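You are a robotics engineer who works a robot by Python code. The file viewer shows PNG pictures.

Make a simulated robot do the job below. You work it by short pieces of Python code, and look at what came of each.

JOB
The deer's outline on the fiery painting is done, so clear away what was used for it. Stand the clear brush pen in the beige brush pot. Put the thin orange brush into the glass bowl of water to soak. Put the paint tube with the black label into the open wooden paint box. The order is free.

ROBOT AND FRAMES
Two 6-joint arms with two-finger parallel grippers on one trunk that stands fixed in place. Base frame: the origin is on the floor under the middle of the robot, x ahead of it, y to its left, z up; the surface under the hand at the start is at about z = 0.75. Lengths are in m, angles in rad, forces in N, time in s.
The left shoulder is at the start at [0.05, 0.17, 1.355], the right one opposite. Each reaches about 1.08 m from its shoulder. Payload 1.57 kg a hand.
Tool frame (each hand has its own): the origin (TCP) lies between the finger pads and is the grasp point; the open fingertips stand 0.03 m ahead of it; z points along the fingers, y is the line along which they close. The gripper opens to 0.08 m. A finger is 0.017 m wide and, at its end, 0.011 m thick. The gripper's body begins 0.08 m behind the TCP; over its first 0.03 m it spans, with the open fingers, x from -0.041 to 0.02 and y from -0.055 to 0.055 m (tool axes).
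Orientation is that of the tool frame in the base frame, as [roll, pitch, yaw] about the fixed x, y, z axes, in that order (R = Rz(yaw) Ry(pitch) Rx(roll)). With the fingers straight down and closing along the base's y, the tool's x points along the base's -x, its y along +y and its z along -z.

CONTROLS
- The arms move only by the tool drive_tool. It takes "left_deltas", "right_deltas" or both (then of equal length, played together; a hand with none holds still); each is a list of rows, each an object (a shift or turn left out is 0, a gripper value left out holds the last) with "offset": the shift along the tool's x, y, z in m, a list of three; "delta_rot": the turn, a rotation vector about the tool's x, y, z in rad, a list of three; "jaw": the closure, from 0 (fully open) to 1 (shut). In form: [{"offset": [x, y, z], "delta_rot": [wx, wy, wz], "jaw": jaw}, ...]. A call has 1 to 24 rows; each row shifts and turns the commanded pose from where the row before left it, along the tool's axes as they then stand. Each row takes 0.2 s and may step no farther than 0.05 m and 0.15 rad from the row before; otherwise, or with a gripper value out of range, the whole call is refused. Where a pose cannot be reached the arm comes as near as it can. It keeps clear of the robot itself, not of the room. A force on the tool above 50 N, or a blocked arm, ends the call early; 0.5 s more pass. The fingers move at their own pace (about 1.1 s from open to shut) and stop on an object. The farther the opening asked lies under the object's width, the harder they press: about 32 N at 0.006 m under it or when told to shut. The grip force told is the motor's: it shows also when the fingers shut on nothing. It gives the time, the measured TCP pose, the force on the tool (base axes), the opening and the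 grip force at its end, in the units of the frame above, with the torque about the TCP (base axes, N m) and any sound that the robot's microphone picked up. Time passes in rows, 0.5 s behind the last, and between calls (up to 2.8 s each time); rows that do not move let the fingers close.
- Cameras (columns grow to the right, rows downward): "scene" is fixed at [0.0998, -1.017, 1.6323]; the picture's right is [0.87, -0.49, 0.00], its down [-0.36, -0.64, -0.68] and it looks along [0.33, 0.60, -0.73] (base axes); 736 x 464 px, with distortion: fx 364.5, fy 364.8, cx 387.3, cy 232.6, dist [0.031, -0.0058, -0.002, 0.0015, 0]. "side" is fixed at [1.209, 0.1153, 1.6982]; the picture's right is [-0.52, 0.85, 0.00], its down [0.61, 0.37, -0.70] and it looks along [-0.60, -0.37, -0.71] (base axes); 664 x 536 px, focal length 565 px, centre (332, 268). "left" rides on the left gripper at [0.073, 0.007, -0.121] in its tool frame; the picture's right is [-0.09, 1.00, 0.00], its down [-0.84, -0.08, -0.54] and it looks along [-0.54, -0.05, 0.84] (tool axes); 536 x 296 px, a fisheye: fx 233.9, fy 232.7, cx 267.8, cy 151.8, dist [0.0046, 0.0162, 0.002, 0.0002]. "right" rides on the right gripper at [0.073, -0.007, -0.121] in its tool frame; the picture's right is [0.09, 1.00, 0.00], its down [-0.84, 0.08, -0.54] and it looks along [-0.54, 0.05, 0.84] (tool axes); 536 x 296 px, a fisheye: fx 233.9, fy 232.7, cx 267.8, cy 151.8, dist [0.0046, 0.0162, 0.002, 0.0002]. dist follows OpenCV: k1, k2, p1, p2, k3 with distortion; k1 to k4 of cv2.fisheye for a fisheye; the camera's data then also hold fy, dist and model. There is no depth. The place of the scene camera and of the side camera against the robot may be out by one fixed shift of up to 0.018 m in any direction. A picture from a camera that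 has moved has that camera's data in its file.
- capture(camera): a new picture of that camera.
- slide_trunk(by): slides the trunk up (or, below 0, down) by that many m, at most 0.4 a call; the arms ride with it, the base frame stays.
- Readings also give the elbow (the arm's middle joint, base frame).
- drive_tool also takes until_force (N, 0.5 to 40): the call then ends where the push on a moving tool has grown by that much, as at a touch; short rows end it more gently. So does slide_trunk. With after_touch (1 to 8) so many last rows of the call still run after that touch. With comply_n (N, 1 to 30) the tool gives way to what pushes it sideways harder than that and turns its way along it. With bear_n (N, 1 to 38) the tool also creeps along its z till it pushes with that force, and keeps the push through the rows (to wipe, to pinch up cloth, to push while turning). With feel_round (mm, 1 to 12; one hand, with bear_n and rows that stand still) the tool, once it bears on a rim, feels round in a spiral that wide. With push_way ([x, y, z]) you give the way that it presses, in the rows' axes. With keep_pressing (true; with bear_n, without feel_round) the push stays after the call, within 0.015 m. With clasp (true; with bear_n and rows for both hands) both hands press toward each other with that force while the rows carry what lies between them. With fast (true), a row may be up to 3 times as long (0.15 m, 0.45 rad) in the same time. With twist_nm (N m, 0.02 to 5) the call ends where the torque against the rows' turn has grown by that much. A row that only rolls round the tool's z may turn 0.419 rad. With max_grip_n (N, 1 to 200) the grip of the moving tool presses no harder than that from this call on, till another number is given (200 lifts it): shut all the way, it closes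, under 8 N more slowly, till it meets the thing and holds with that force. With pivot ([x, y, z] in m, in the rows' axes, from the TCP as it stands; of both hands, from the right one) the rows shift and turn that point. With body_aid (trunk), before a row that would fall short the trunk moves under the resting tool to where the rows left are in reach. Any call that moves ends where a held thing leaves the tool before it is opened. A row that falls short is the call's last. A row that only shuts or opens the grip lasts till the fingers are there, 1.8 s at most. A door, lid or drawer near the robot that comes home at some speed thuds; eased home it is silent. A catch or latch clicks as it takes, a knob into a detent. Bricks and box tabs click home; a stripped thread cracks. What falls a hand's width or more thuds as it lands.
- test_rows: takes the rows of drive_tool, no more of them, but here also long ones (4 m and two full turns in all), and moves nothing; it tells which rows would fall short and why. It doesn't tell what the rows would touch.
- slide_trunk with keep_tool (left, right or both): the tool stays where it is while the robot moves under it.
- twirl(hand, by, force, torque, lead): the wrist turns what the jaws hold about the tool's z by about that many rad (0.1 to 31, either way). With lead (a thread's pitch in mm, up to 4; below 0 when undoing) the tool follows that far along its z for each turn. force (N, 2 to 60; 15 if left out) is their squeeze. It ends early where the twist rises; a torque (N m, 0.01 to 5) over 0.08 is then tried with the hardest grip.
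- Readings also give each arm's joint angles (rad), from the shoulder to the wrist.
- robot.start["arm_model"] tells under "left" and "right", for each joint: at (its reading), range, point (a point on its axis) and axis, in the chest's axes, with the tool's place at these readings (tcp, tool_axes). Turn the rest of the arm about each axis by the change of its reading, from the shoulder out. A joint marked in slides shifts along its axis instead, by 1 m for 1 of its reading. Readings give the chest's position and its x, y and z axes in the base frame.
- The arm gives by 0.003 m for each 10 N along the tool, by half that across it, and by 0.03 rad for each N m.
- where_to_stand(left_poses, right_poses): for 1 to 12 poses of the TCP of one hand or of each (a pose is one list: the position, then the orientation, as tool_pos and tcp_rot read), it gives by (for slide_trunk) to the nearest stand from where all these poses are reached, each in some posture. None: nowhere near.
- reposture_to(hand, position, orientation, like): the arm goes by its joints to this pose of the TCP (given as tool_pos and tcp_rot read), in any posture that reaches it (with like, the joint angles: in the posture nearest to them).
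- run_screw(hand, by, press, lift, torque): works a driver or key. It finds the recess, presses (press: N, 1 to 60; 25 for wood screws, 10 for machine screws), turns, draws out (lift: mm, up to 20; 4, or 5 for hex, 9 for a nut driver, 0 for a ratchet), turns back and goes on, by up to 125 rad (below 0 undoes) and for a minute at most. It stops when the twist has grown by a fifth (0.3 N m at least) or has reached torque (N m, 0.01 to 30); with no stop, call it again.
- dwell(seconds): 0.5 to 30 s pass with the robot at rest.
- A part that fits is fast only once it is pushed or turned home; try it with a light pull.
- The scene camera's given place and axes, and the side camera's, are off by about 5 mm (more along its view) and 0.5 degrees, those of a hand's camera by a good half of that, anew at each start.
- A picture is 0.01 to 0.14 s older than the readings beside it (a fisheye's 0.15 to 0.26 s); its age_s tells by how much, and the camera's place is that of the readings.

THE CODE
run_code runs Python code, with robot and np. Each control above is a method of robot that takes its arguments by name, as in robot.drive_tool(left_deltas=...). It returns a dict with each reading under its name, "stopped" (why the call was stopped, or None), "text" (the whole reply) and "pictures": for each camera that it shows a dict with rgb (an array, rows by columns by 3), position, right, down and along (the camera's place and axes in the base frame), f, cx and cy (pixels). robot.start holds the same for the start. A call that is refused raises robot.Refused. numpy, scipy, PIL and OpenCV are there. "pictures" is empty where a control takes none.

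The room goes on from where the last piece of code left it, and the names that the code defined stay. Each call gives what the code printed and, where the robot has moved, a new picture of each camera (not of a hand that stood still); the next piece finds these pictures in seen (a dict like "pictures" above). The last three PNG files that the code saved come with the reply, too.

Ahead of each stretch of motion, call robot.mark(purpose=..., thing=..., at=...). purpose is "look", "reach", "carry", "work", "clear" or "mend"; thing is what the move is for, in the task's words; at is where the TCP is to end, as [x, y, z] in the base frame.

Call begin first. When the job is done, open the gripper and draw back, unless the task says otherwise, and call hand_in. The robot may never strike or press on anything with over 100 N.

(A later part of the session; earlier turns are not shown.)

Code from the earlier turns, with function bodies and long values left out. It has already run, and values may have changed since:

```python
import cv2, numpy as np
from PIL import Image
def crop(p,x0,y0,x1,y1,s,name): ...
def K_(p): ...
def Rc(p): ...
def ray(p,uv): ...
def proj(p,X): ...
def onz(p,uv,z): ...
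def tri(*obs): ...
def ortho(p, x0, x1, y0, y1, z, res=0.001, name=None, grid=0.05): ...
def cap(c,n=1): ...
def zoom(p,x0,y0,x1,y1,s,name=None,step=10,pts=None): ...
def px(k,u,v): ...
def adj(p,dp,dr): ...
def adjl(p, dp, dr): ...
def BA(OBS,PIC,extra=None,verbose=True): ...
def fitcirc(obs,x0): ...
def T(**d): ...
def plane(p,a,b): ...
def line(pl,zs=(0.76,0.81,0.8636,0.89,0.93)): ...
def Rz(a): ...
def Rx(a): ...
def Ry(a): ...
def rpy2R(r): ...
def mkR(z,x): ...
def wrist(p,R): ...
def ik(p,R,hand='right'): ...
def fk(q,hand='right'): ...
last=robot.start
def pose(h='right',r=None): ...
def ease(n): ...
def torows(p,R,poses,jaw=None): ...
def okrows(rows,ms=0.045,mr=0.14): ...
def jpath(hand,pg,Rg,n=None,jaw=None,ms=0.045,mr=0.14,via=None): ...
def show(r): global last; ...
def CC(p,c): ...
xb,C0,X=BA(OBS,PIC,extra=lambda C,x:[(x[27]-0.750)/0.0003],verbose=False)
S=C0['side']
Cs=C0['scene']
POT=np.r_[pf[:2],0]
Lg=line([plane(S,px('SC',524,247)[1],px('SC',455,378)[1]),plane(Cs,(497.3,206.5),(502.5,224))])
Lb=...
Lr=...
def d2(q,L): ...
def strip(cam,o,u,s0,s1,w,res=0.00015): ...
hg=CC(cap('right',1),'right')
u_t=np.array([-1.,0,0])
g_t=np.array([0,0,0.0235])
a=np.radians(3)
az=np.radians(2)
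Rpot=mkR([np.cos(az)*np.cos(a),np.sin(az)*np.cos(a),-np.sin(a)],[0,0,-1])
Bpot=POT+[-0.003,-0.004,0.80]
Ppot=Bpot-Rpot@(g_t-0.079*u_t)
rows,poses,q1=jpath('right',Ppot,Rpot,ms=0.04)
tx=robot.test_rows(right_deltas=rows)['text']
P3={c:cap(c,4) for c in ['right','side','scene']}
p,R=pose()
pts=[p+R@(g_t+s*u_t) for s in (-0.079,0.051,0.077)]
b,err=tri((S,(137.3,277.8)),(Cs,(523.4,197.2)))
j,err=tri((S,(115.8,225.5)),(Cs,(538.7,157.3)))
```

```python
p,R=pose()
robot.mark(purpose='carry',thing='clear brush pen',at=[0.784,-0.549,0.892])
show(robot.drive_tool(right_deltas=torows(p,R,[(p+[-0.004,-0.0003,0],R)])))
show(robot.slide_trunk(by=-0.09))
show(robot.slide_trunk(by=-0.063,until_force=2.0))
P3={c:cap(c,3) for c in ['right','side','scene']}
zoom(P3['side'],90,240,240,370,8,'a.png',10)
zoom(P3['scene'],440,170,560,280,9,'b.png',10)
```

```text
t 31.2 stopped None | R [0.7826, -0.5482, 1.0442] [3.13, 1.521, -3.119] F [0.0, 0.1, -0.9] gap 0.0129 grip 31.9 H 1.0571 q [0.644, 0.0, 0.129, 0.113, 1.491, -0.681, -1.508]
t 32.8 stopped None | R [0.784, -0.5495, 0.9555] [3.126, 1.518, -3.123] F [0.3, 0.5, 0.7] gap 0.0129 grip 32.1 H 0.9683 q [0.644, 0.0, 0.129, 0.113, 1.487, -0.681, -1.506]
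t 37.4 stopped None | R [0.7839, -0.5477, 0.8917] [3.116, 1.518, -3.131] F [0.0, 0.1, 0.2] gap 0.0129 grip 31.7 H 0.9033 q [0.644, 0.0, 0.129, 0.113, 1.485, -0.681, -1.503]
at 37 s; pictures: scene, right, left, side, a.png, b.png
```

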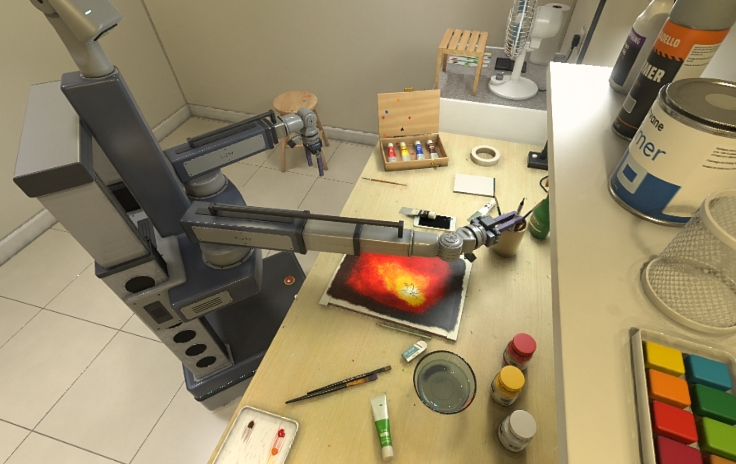

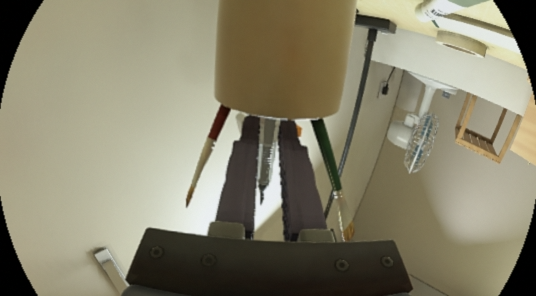

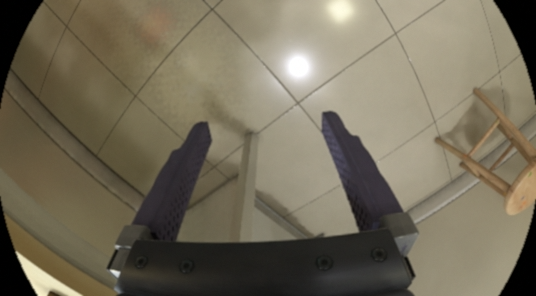

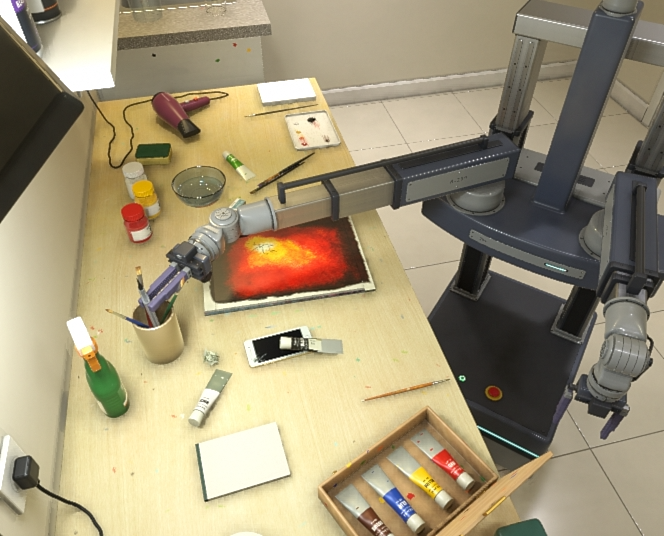

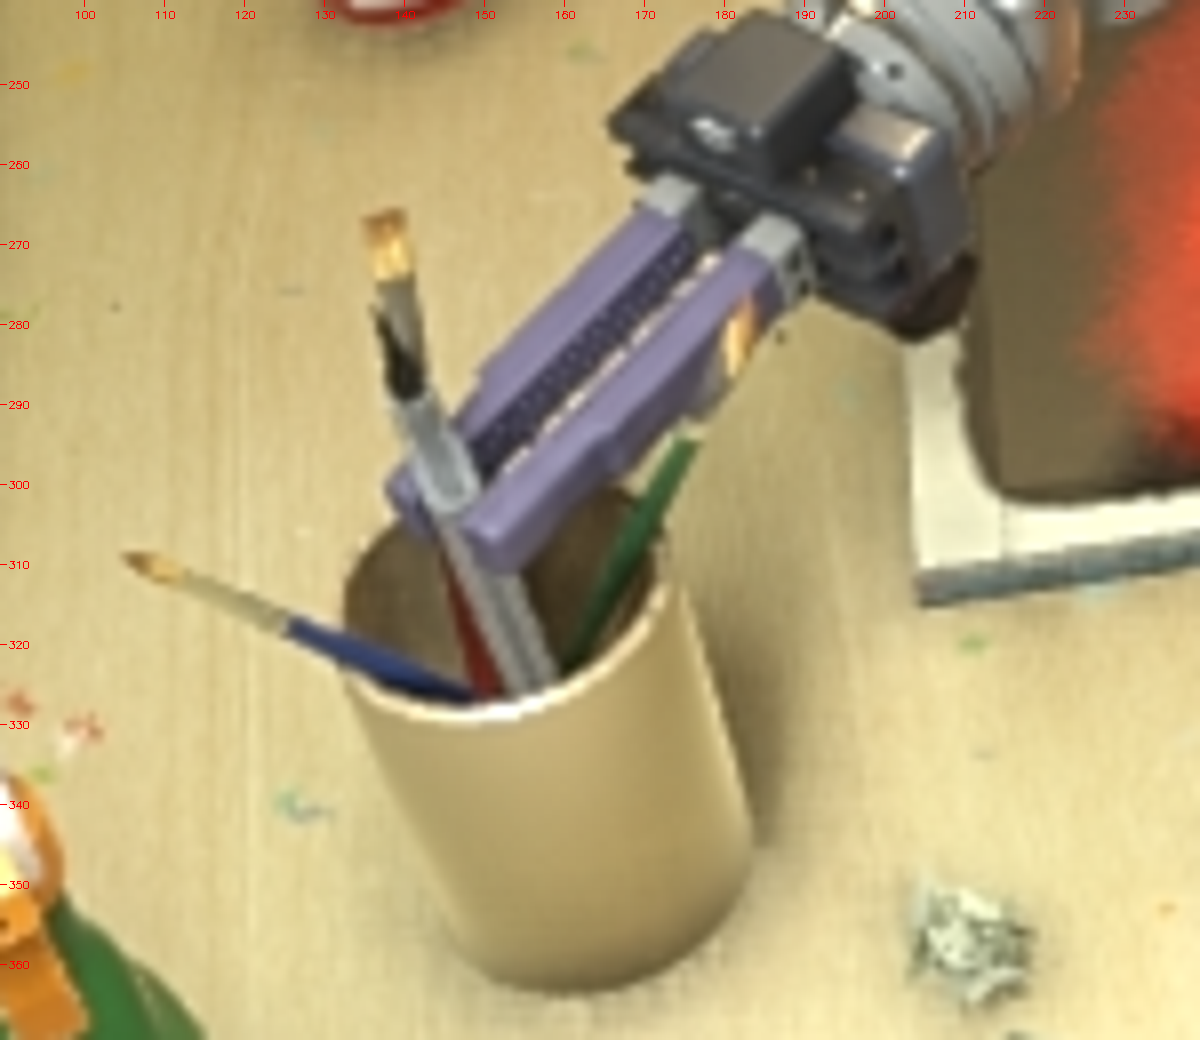

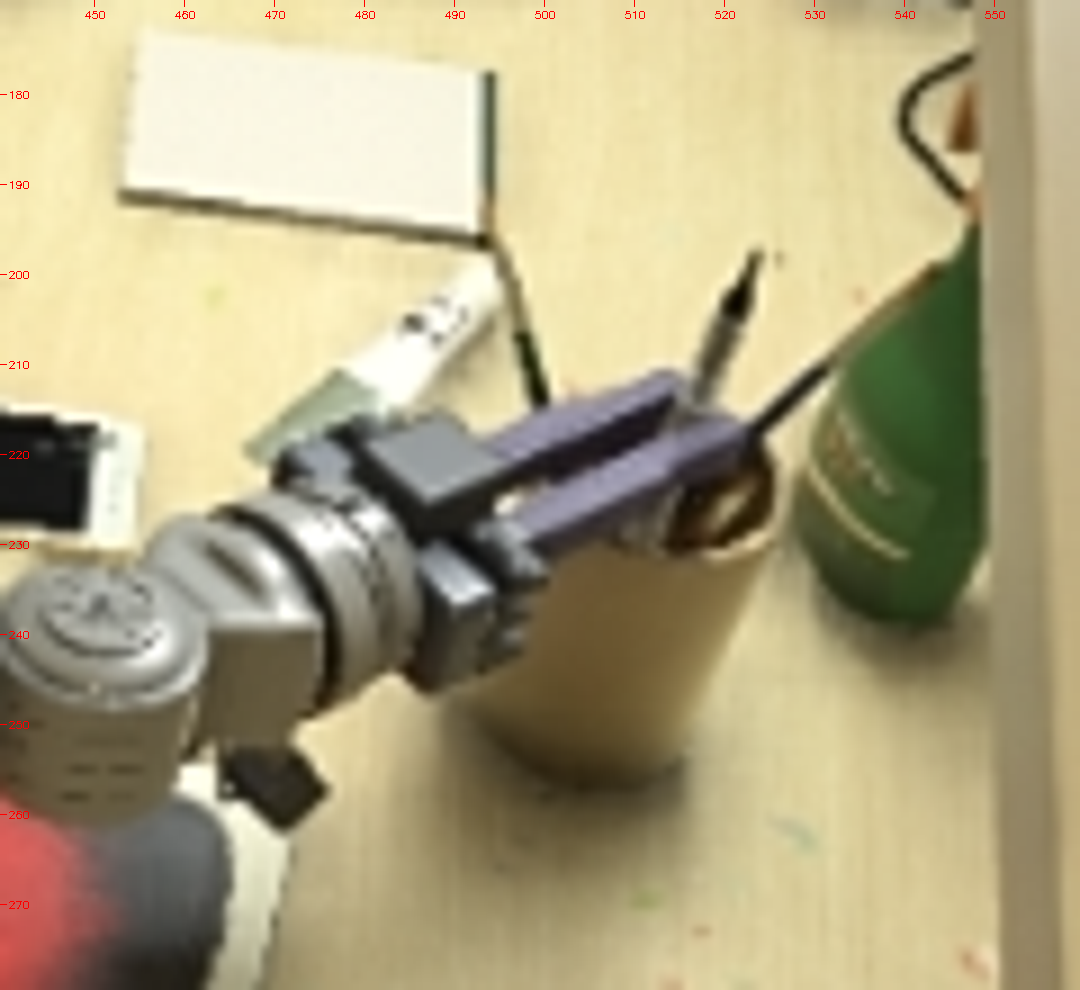

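```python
robot.mark(purpose='clear',thing='clear brush pen',at=[0.784,-0.548,1.06])
show(robot.drive_tool(right_deltas=[{'jaw':0.75},{}]))
print([l for l in last['text'].split('\n') if 'sound' in l or 'heard' in l])
P3={c:cap(c,3) for c in ['right','side','scene']}
zoom(P3['side'],90,240,240,370,8,'a.png',10)
zoom(P3['right'],160,60,380,250,5,'b.png',20)
```

```text
t 38.4 stopped None | R [0.7841, -0.5482, 0.8917] [3.109, 1.517, 3.14] F [0.3, -0.2, -0.5] gap 0.0199 grip 0.1 H 0.9034 q [0.644, 0.0, 0.129, 0.113, 1.485, -0.681, -1.503]
[]
at 39 s; pictures: scene, right, side, a.png, b.png
```

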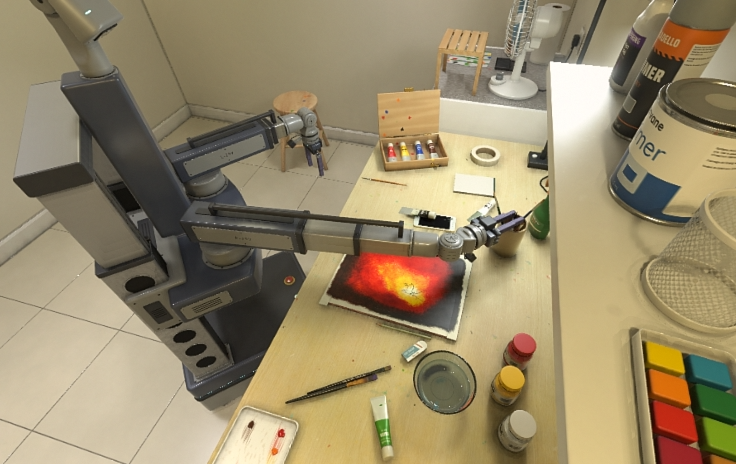

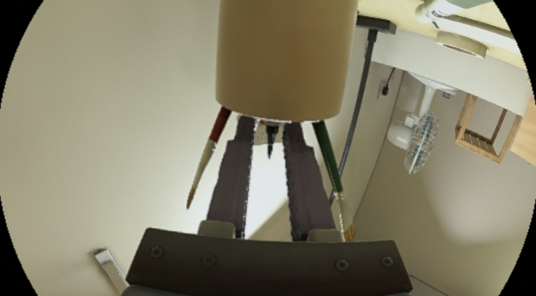

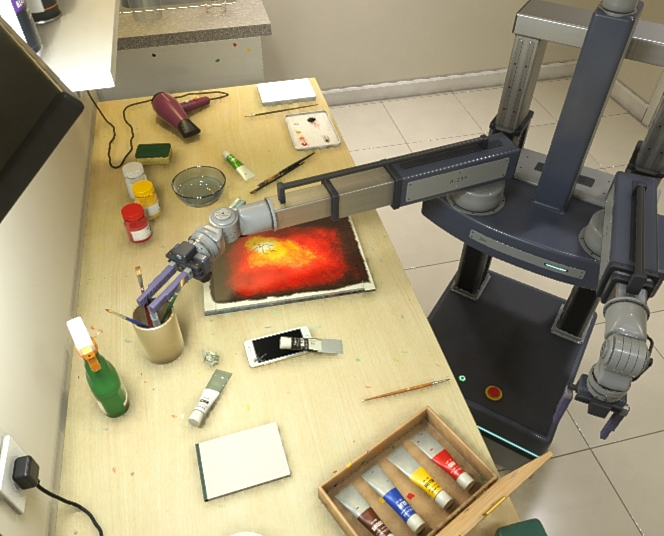

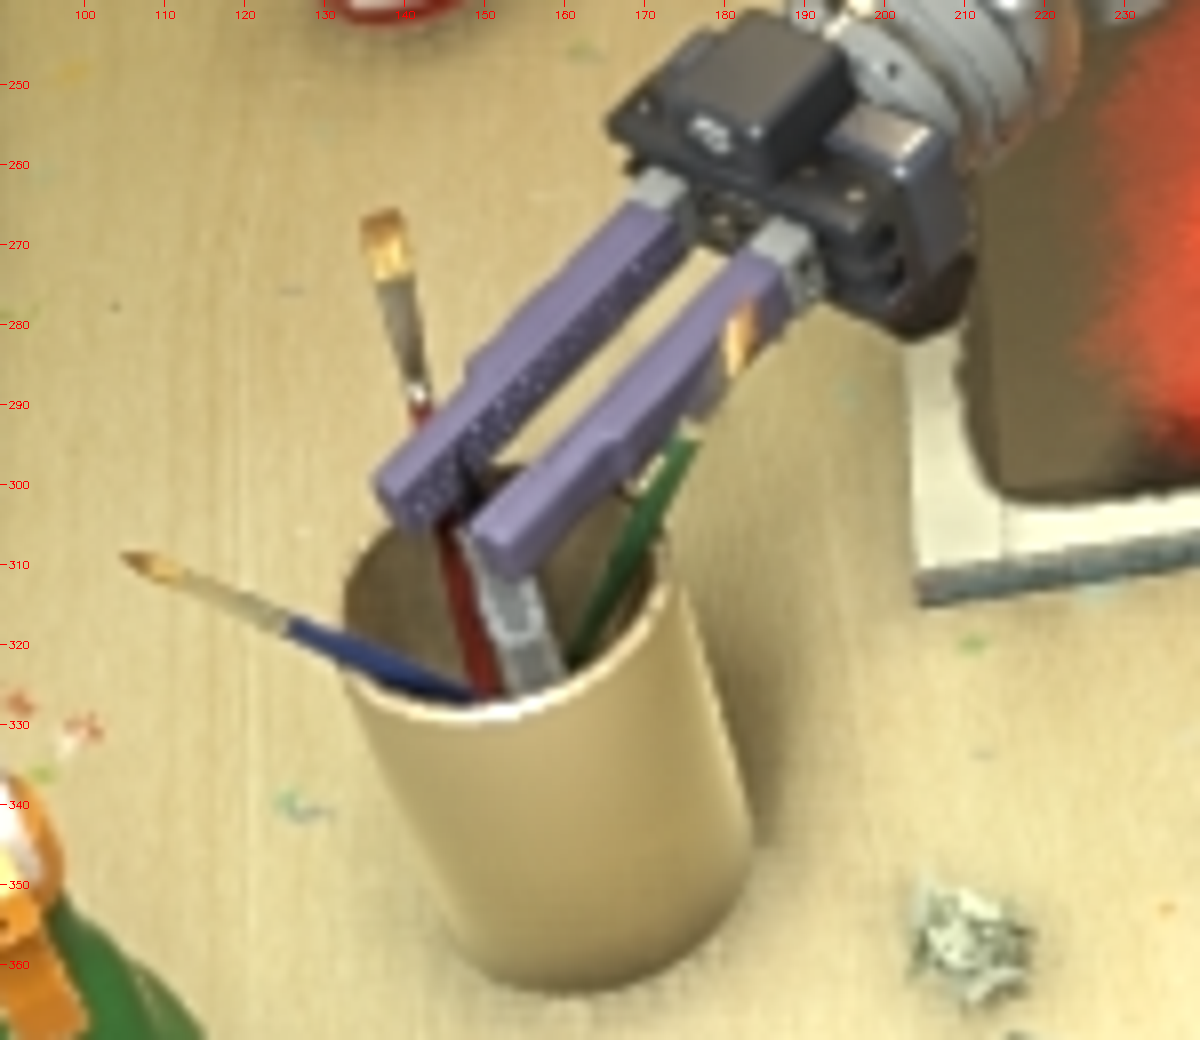

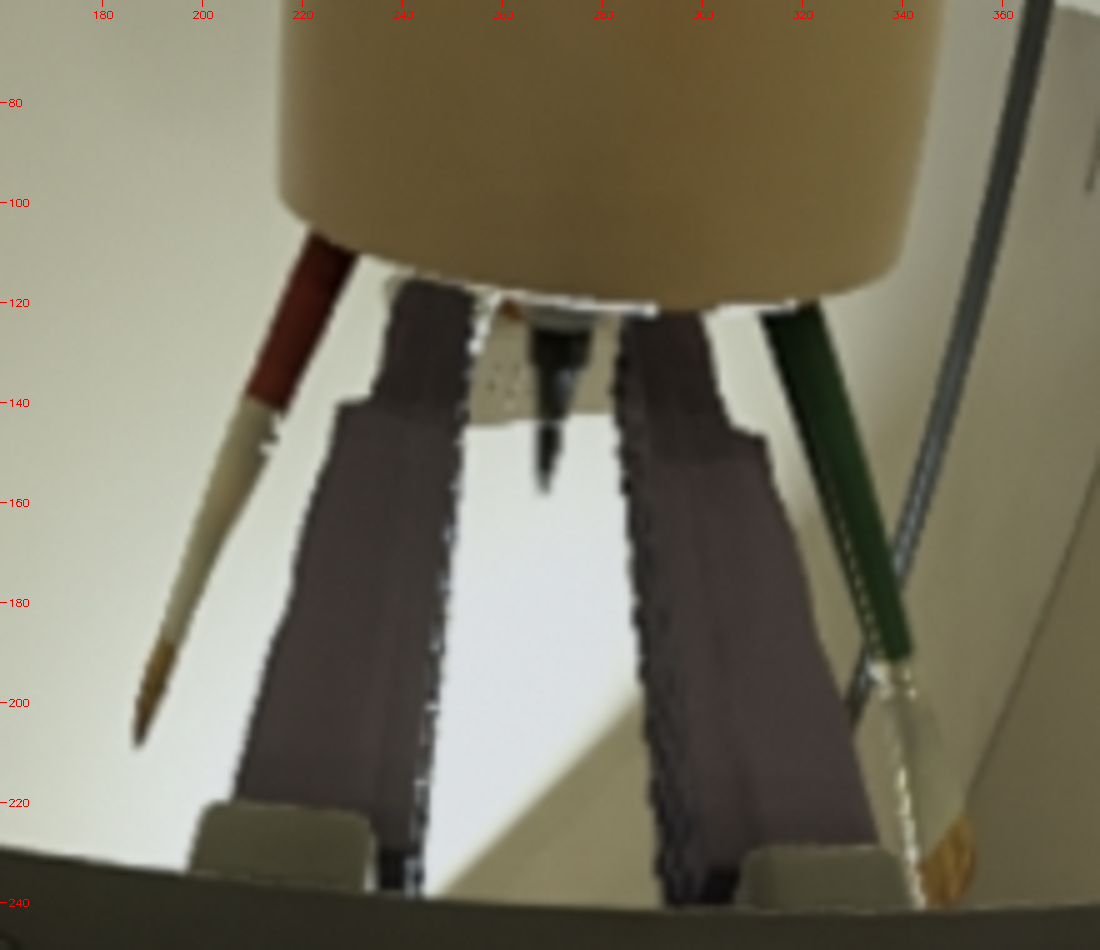

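```python
tc=T(SC=(988,462),L=(283,250),CA=(515,815))[0];tl=T(SC=(1120,470),L=(338,163),CA=(412,797))[0];tt=(X['tail1']+X['tail2'])/2
print(tc,tl,tt)
ut=tt-tc;print(np.linalg.norm(ut));ut/=np.linalg.norm(ut);uh=np.r_[ut[:2],0]/np.linalg.norm(ut[:2])
Gt=tc+0.040*ut;print('G',Gt,np.degrees(np.arcsin(ut[2])))
t=np.radians(6)
Rt=mkR(-np.cos(t)*np.array([0,0,1])-np.sin(t)*uh,uh)
Pt=Gt-0.020*Rt[:,2];print(Pt,ik(Pt,Rt))
show(robot.slide_trunk(by=float(1.085-last['chest position'][2])))
rows,poses,q1=jpath('right',Pt,Rt,jaw=0.42)
gt=np.array([0.763,-0.485,0.957])
print(len(rows),min(np.linalg.norm(pp+RR@np.array(k)-gt) for pp,RR in poses for k in [(0,0,0.03),(0,0,-0.02),(0,0,-0.08),(0.085,0,-0.125)]))
tx=robot.test_rows(right_deltas=rows)['text'];print(tx)
assert len(rows)<=24 and 'every row' in tx
robot.mark(purpose='reach',thing='paint tube with the black label',at=Pt.tolist())
show(robot.drive_tool(right_deltas=rows))
P5={c:cap(c,3) for c in ['right','side','scene']}
h=CC(P5['right'],'right')
Image.fromarray(strip(h,Gt,-ut,-0.11,0.07,0.04)).save('a.png')
zoom(P5['side'],90,240,240,370,6,'b.png',10)
```

```text
[ 0.6872 -0.3424  0.7764] [ 0.6525 -0.2932  0.7644] [ 0.61275312 -0.23641086  0.75039422]
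0.13210729193866846
G [ 0.66465866 -0.31030816  0.76852586] -11.353019527906204
[ 0.66345704 -0.30859743  0.7884163 ] [-0.19735003  0.61242669 -0.07236655 -1.49503792  0.76385445  1.00721112]
t 41.5 stopped None | R [0.7831, -0.5491, 1.0736] [3.104, 1.516, 3.138] F [-1.2, -0.8, 0.2] gap 0.0199 grip 0.0 H 1.0854 q [0.644, 0.0, 0.129, 0.113, 1.485, -0.681, -1.503]
22 0.07540177039513592
every row is in reach
t 46.4 stopped None | R [0.6628, -0.3084, 0.8664] [-3.139, 0.111, 2.184] F [0.4, -0.1, 0.5] gap 0.0468 grip 0.2 H 1.085 q [0.195, 0.0, 0.112, 0.099, -0.077, -1.492, 0.764]
at 46 s; pictures: scene, right, left, side, a.png, b.png
```

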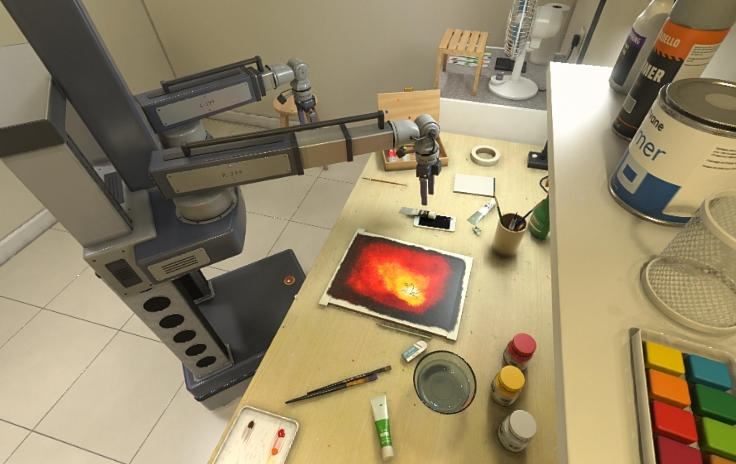

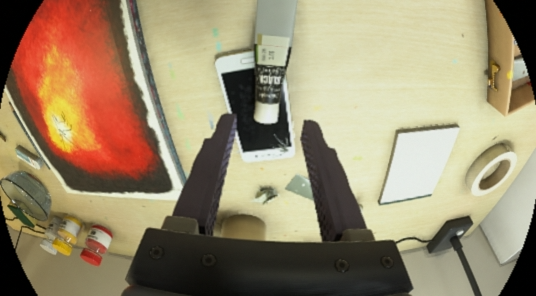

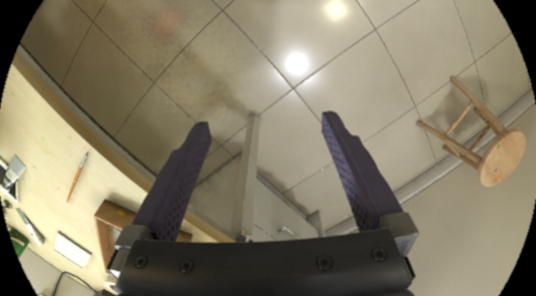

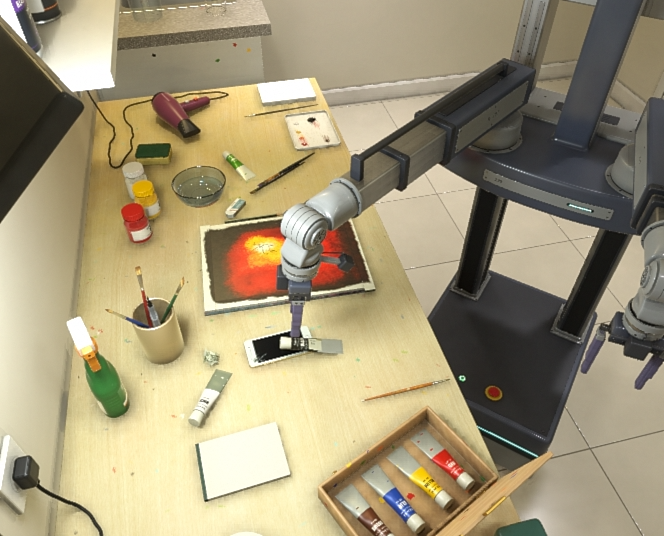

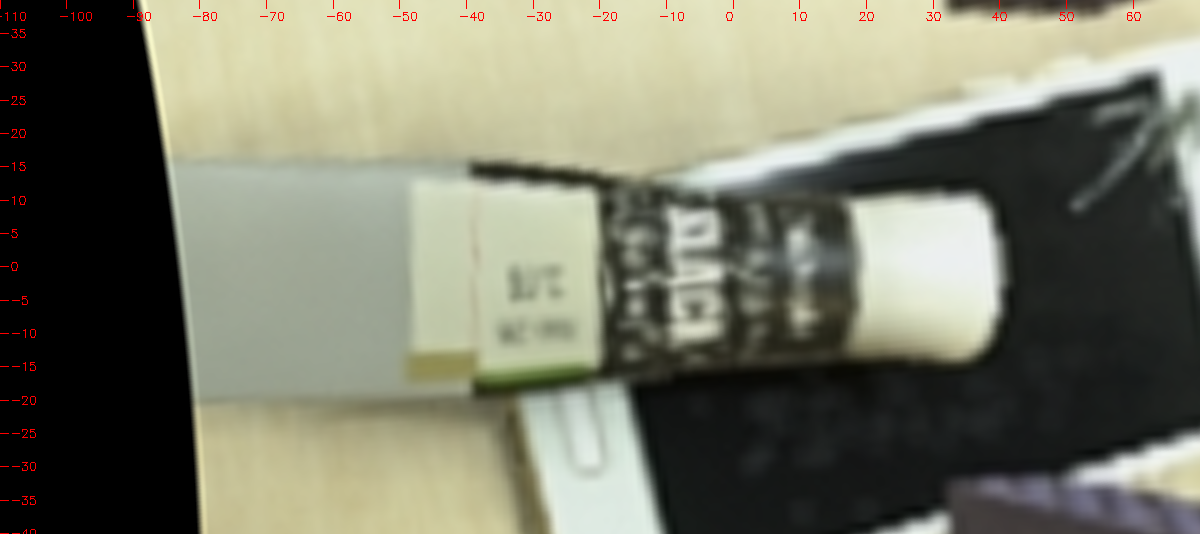

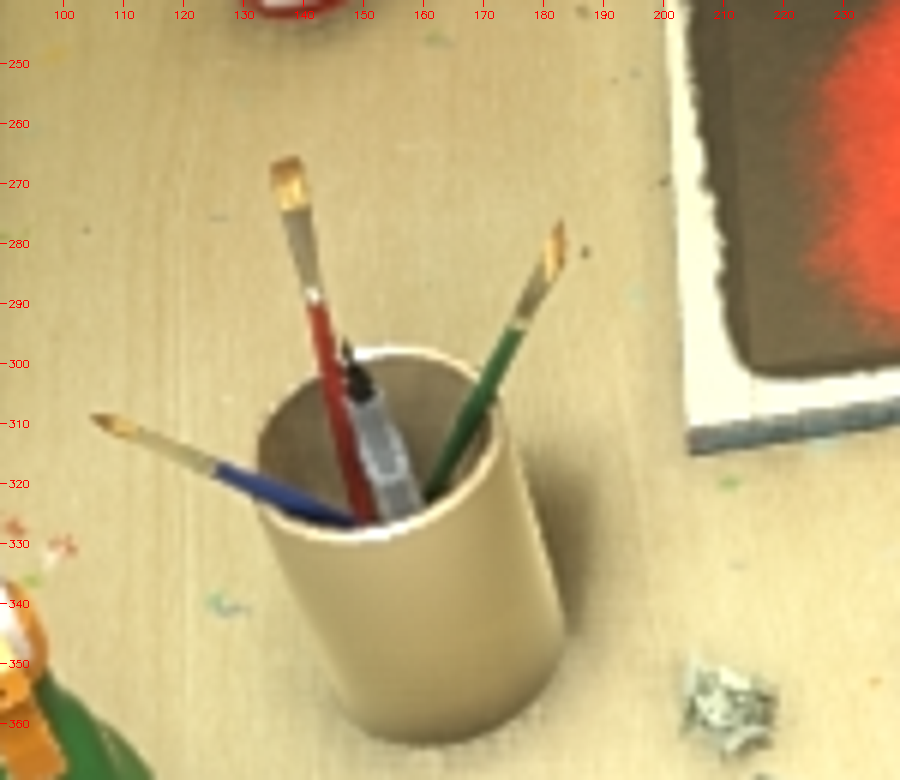

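```python
show(robot.slide_trunk(by=float(0.7912-last['right_tool_pos'][2]),until_force=2.0))
h=CC(cap('right',2),'right');zoom(h,170,0,370,200,5,'a.png',20)
zoom(cap('side',2),236,295,356,375,10,'b.png',10)
```

```text
t 51.6 stopped None | R [0.6638, -0.3068, 0.7911] [-3.139, 0.111, 2.184] F [0.0, -0.3, -0.5] gap 0.0468 grip 0.0 H 1.01 q [0.194, 0.0, 0.112, 0.099, -0.077, -1.492, 0.764]
at 52 s; pictures: scene, right, left, side, a.png, b.png
```

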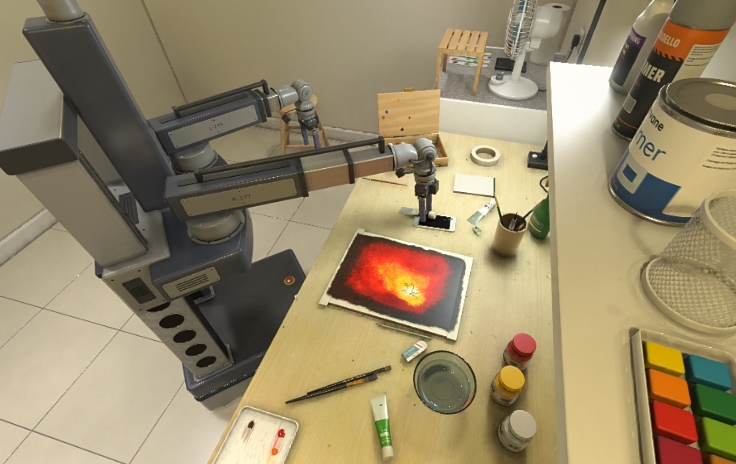

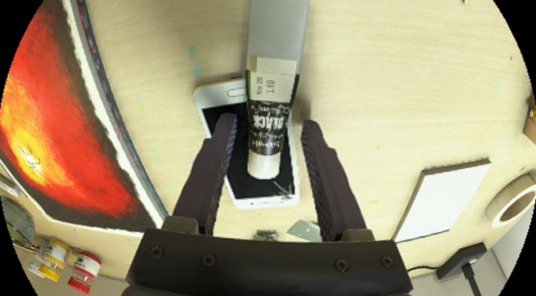

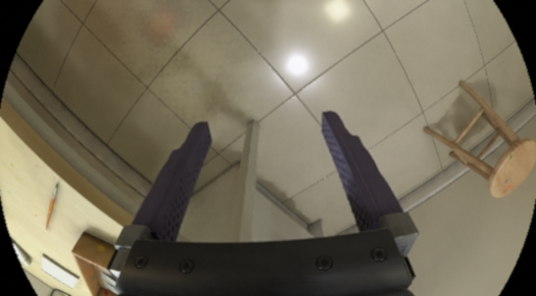

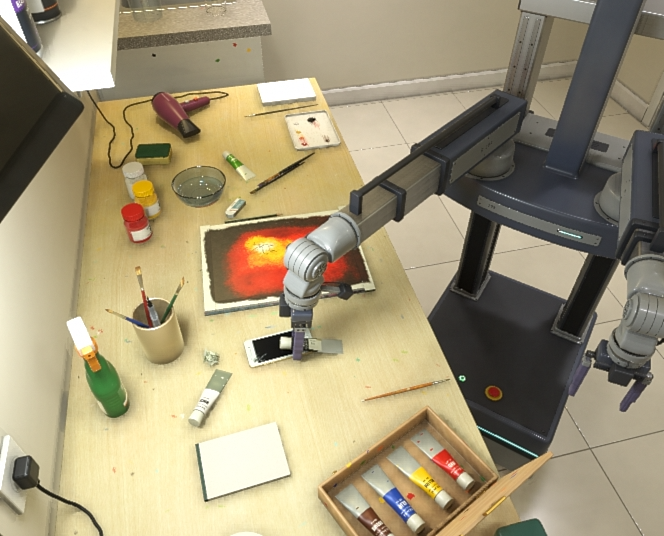

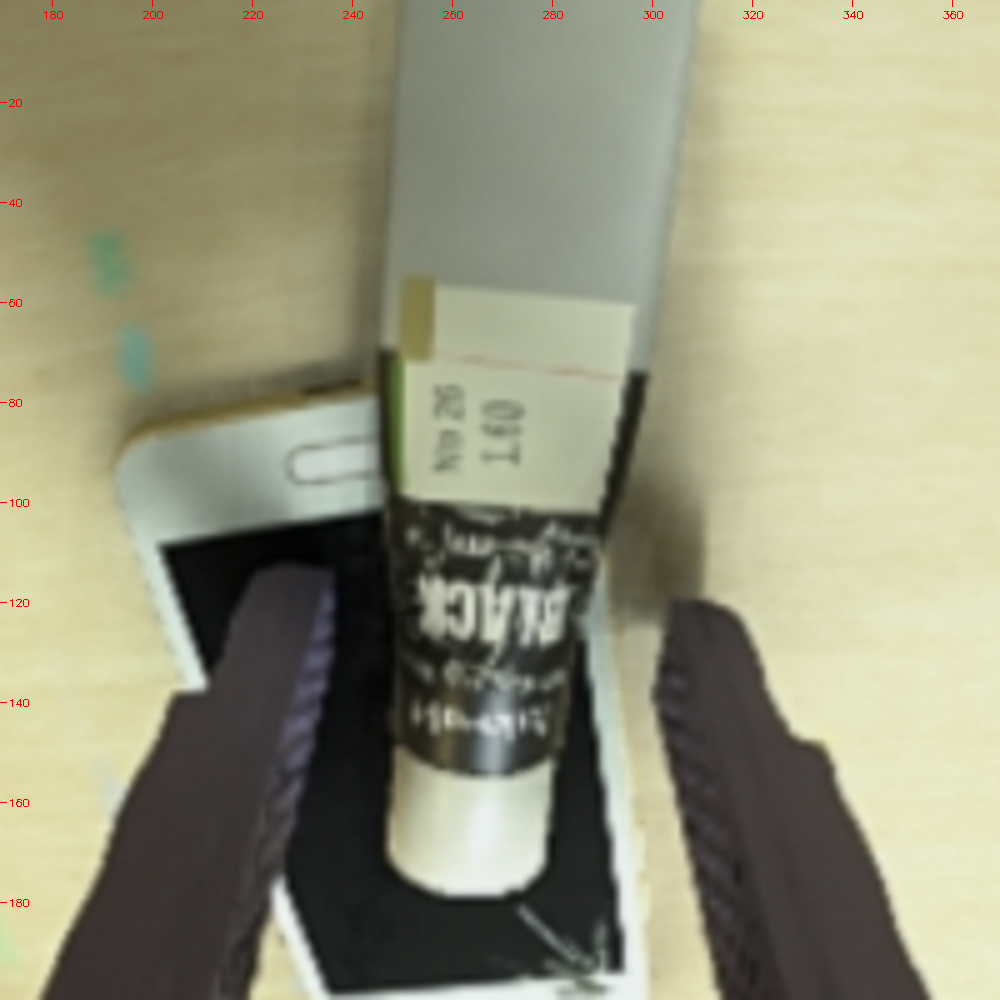

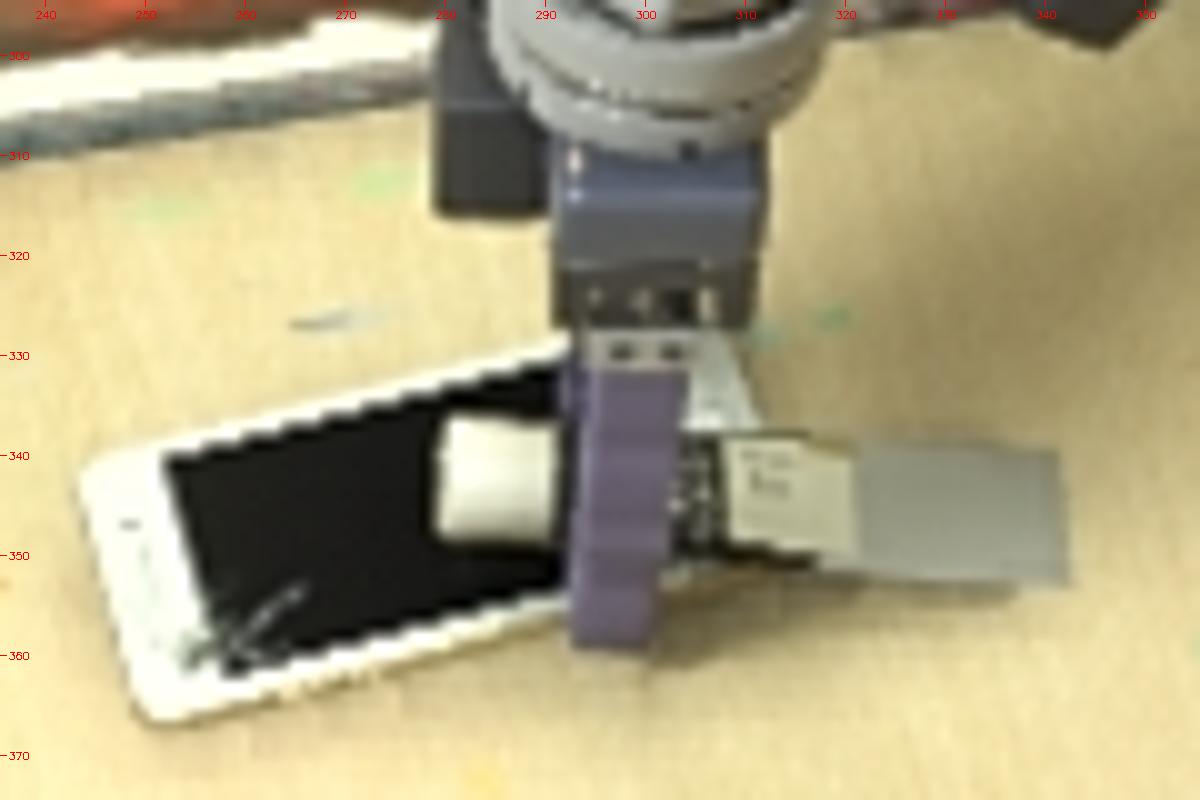

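```python
show(robot.drive_tool(right_deltas=[{'jaw':1.0}],max_grip_n=24))
Pg,Rg=pose()
hg=CC(cap('right',1),'right')
if 0.018<last['right_finger_gap']<0.034:
    robot.mark(purpose='carry',thing='paint tube with the black label',at=[0.80,-0.02,0.80])
    show(robot.slide_trunk(by=0.065))
    P2={c:cap(c,2) for c in ['right','side','scene']}
    Image.fromarray(np.hstack([zoom(hg,210,0,330,210,5,None,20),zoom(P2['right'],210,0,330,210,5,None,20)])).save('a.png')
    zoom(P2['side'],236,285,356,375,10,'b.png',10)
    zoom(P2['scene'],380,170,480,240,11,'c.png',10)
```

```text
t 52.9 stopped None | R [0.6645, -0.3075, 0.7907] [-3.139, 0.111, 2.184] F [-0.3, -0.2, -0.1] gap 0.0273 grip 21.7 H 1.01 q [0.195, 0.0, 0.112, 0.099, -0.077, -1.492, 0.764]
t 54.3 stopped None | R [0.6641, -0.3089, 0.8564] [-3.139, 0.111, 2.184] F [1.0, -0.2, -0.5] gap 0.0273 grip 22.0 H 1.0757 q [0.195, 0.0, 0.112, 0.099, -0.077, -1.492, 0.764]
at 54 s; pictures: scene, right, left, side, a.png, b.png, c.png
```

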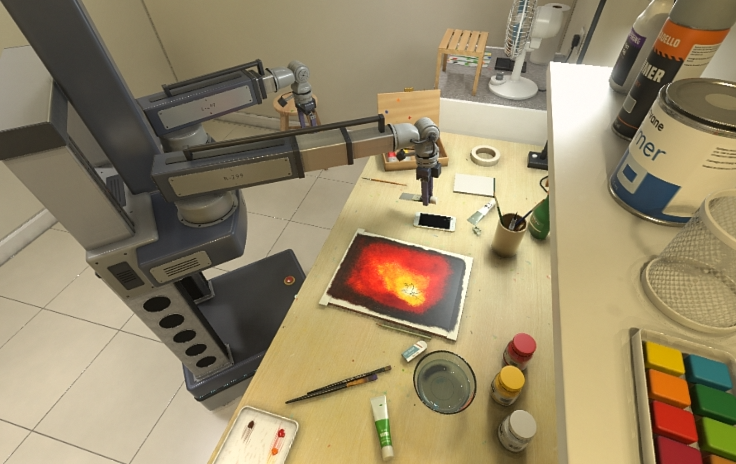

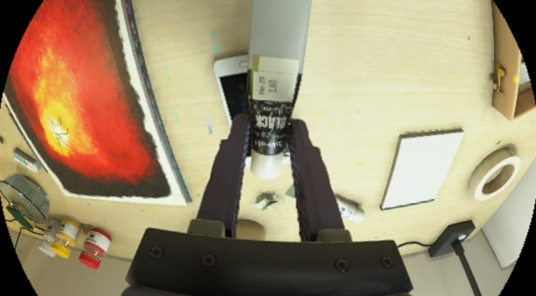

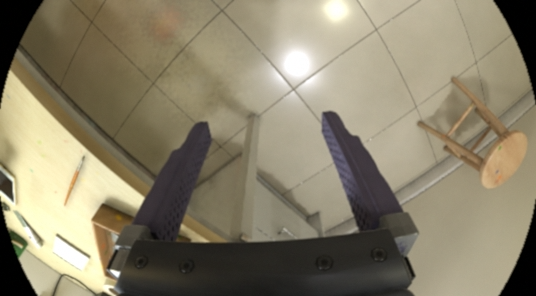

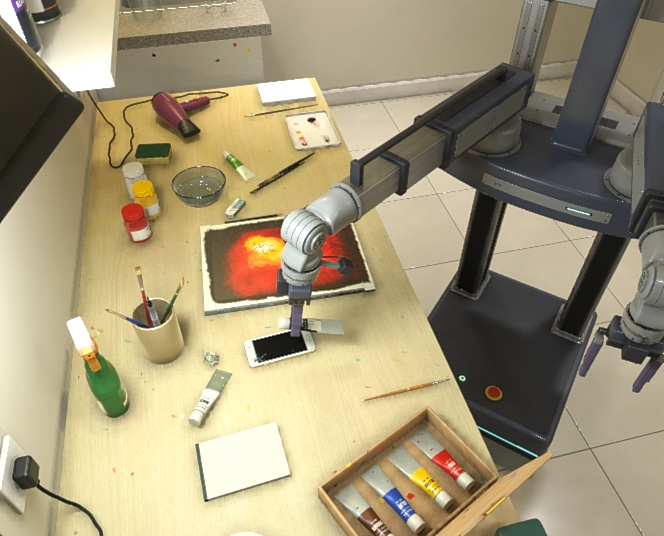

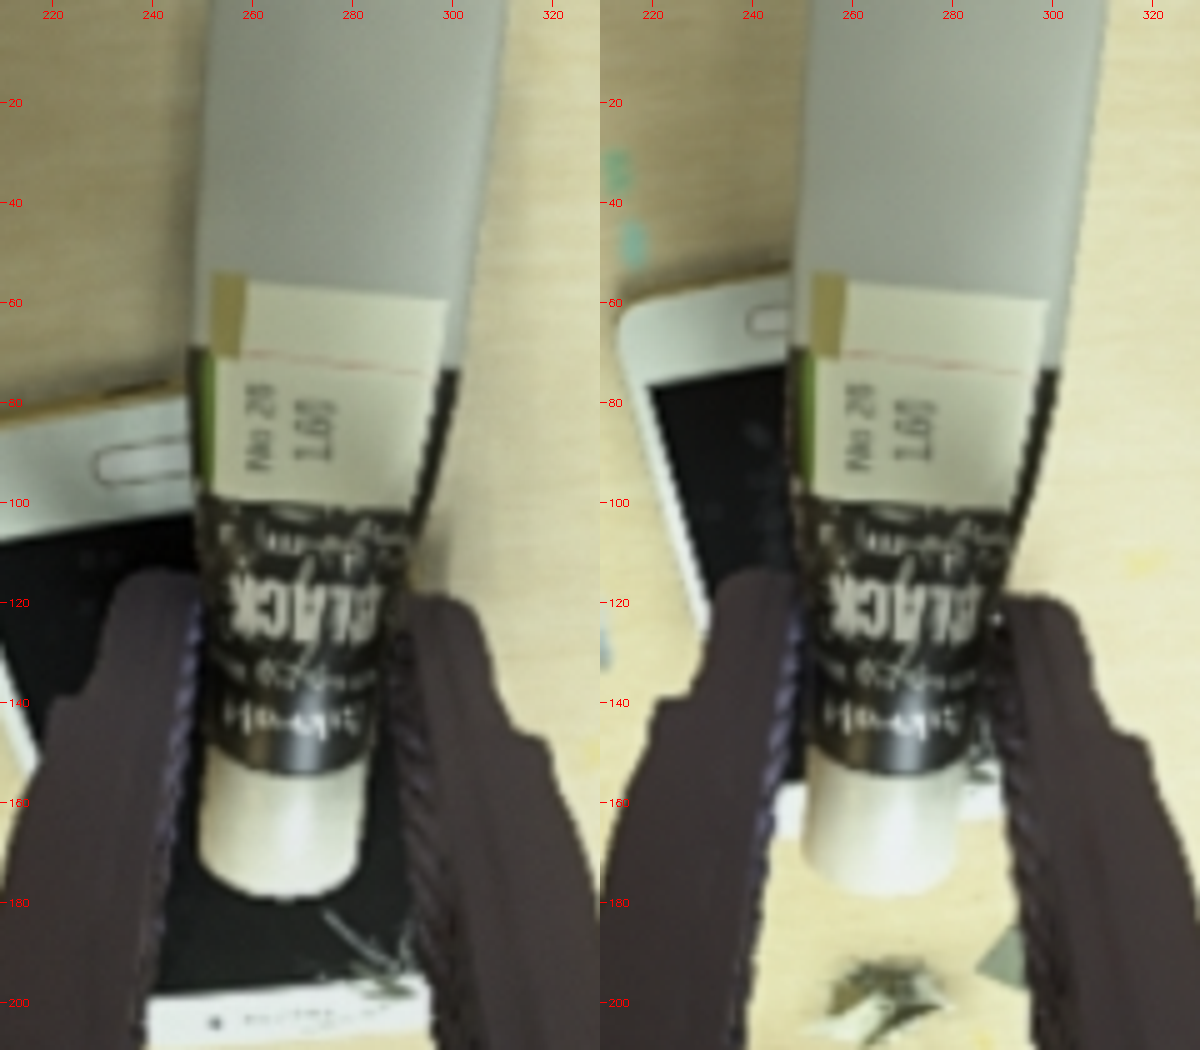

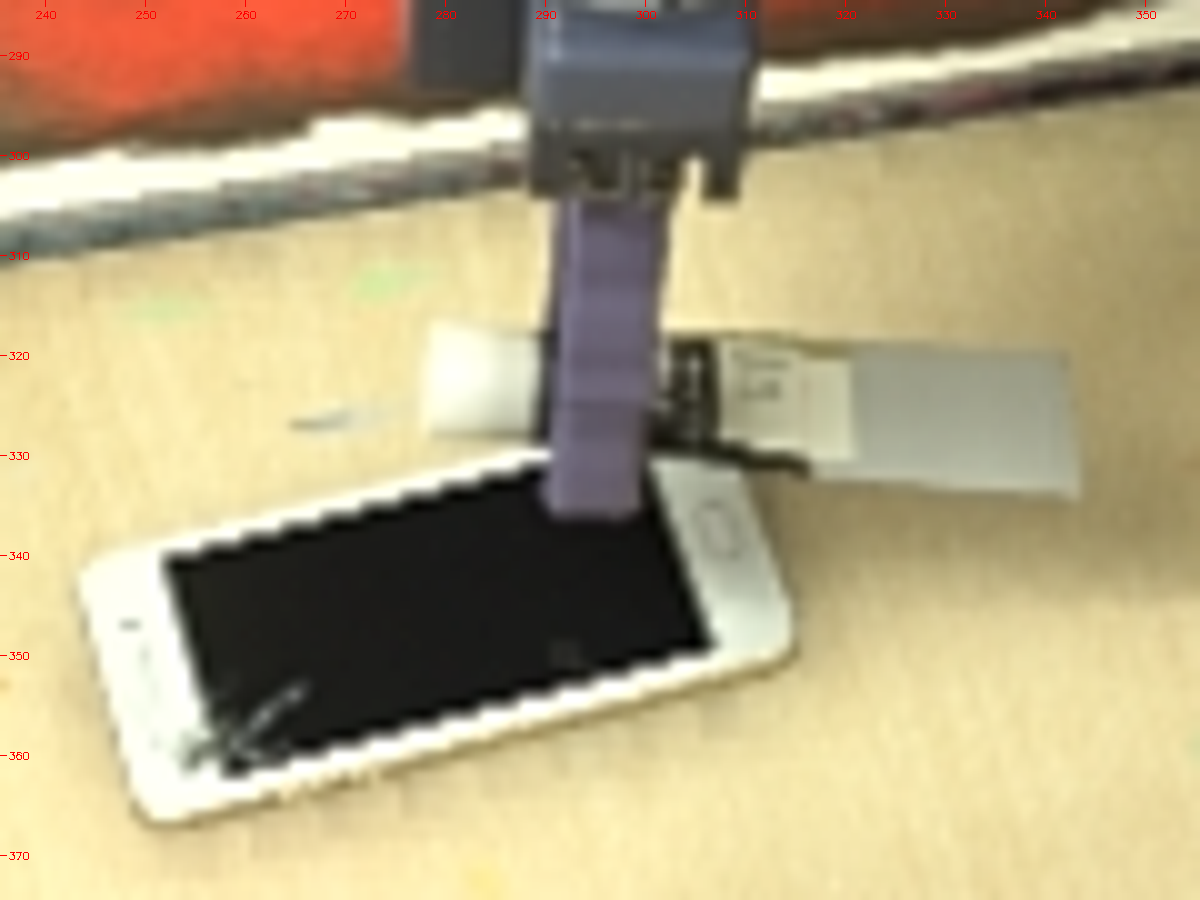

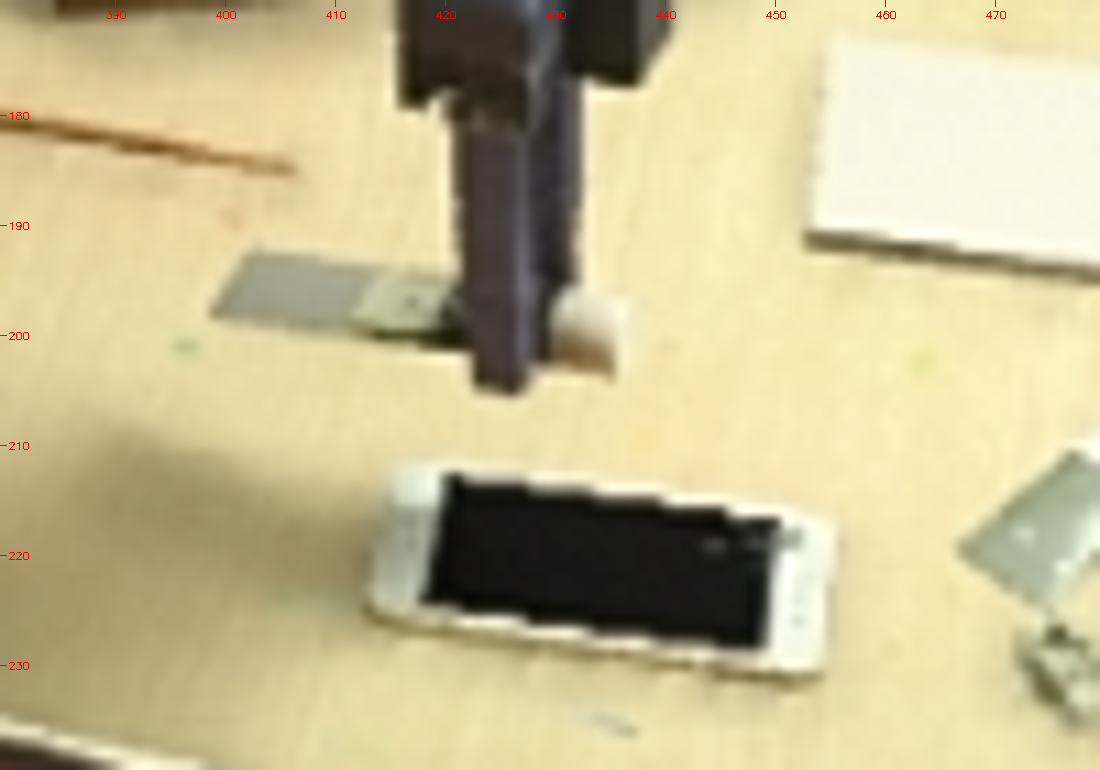

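```python
b1,b2,b3,b4=[X[k] for k in ['box1','box2','box3','box4']];print(b1,b2,b3,b4)
eb=((b3-b1)+(b4-b2))[:2];eb/=np.linalg.norm(eb);ea=np.array([eb[1],-eb[0]])
def bx(q): return np.array([(q[:2]-b1[:2])@ea,(q[:2]-b1[:2])@eb]).round(4)
print([bx(q) for q in (b2,b3,b4,X['lid1'],X['lid2'])])
for n,uv,z in [('y tail',(745,421),.757),('y tail',(802,381),.757),('b tail',(652,487),.757),('b tail',(712,447),.757),('y mid',(826,495),.762),('y mid',(870,457),.762),('b mid',(731,565),.762),('b mid',(773,533),.762),('y cap',(966,592),.767),('b cap',(864,678),.767)]:
    print(n,bx(onz(S,px('SA',*uv)[1],z)))
for n,uv,z in [('y tail',(770,272),.757),('b tail',(765,322),.757),('y cap',(1016,295),.767),('b cap',(988,417),.767)]:
    print('L',n,bx(onz(C0['left'],px('L',*uv)[1],z)))
p,R=pose()
ta=tri((S,(236+1072/10-.5,285+353/10-.5)),(Cs,(380+210/11-.5,170+315/11-.5)))[0];tb=tri((S,(236+1080/10-.5,285+498/10-.5)),(Cs,(380+248/11-.5,170+250/11-.5)))[0]
ce=tri((S,(236+422/10-.5,285+378/10-.5)),(Cs,(380+622/11-.5,170+335/11-.5)))[0]
print('in tool',(R.T@((ta+tb)/2-p)).round(4),(R.T@(ce-p)).round(4))
```

```text
[ 0.67182369 -0.02149556  0.79125349] [ 0.90110209 -0.11070628  0.78756645] [0.7319521  0.13329928 0.78913673] [0.96120532 0.04360535 0.78919294]
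[array([ 0.246, -0.   ]), array([-1.000e-04,  1.661e-01]), array([0.2461, 0.1656]), array([-0.0009,  0.2177]), array([0.2486, 0.2175])]
y tail [0.1109 0.018 ]
y tail [0.0746 0.0192]
b tail [0.1682 0.0162]
b tail [0.1324 0.0183]
y mid [0.1067 0.0707]
y mid [0.0771 0.0697]
b mid [0.1643 0.0687]
b mid [0.1388 0.0692]
y cap [0.0889 0.1442]
b cap [0.152  0.1437]
L y tail [0.1092 0.0169]
L b tail [0.1355 0.0178]
L y cap [0.0924 0.1428]
L b cap [0.156  0.1424]
in tool [0.0939 0.0001 0.0318] [-0.0345  0.0008  0.0197]
at 54 s; pictures: none, as the robot has not moved
```

```python
Rb=mkR([0,0,-1],np.r_[eb,0]);Pb=np.r_[b1[:2]+0.122*ea+0.055*eb,0.80];print(Pb,ik(Pb,Rb))
rows,poses,q1=jpath('right',Pb,Rb,ms=0.04)
print(len(rows),max(bx(pp+RR@np.array([0.1,0,-0.125]))[1] for pp,RR in poses),min((pp+RR@np.array([0.094,0,0.033]))[2] for pp,RR in poses))
tx=robot.test_rows(right_deltas=rows)['text'];print(tx)
assert len(rows)<=24 and 'every row' in tx
robot.mark(purpose='carry',thing='paint tube with the black label',at=Pb.tolist())
show(robot.drive_tool(right_deltas=rows))
P6={c:cap(c,2) for c in ['right','side','scene']}
h=CC(P6['right'],'right');p,R=pose();print(bx(p))
Image.fromarray(strip(h,np.r_[p[:2],0.76],-R[:,0],-0.12,0.08,0.075,res=0.00018)).save('a.png')
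```

```text
[ 0.80546327 -0.0144626   0.8       ] [ 0.20258703  0.77154181  0.         -1.57079633  2.14434087  1.02      ]
12 0.155 0.813322685527793
every row is in reach
t 57.2 stopped None | R [0.8044, -0.015, 0.8552] [3.14, -0.008, 1.201] F [-0.9, 1.0, 0.5] gap 0.0273 grip 22.0 H 1.0757 q [-0.202, 0.0, 0.19, 0.178, 0.005, -1.566, 2.143]
[0.1212 0.0541]
at 57 s; pictures: scene, right, side, a.png
```

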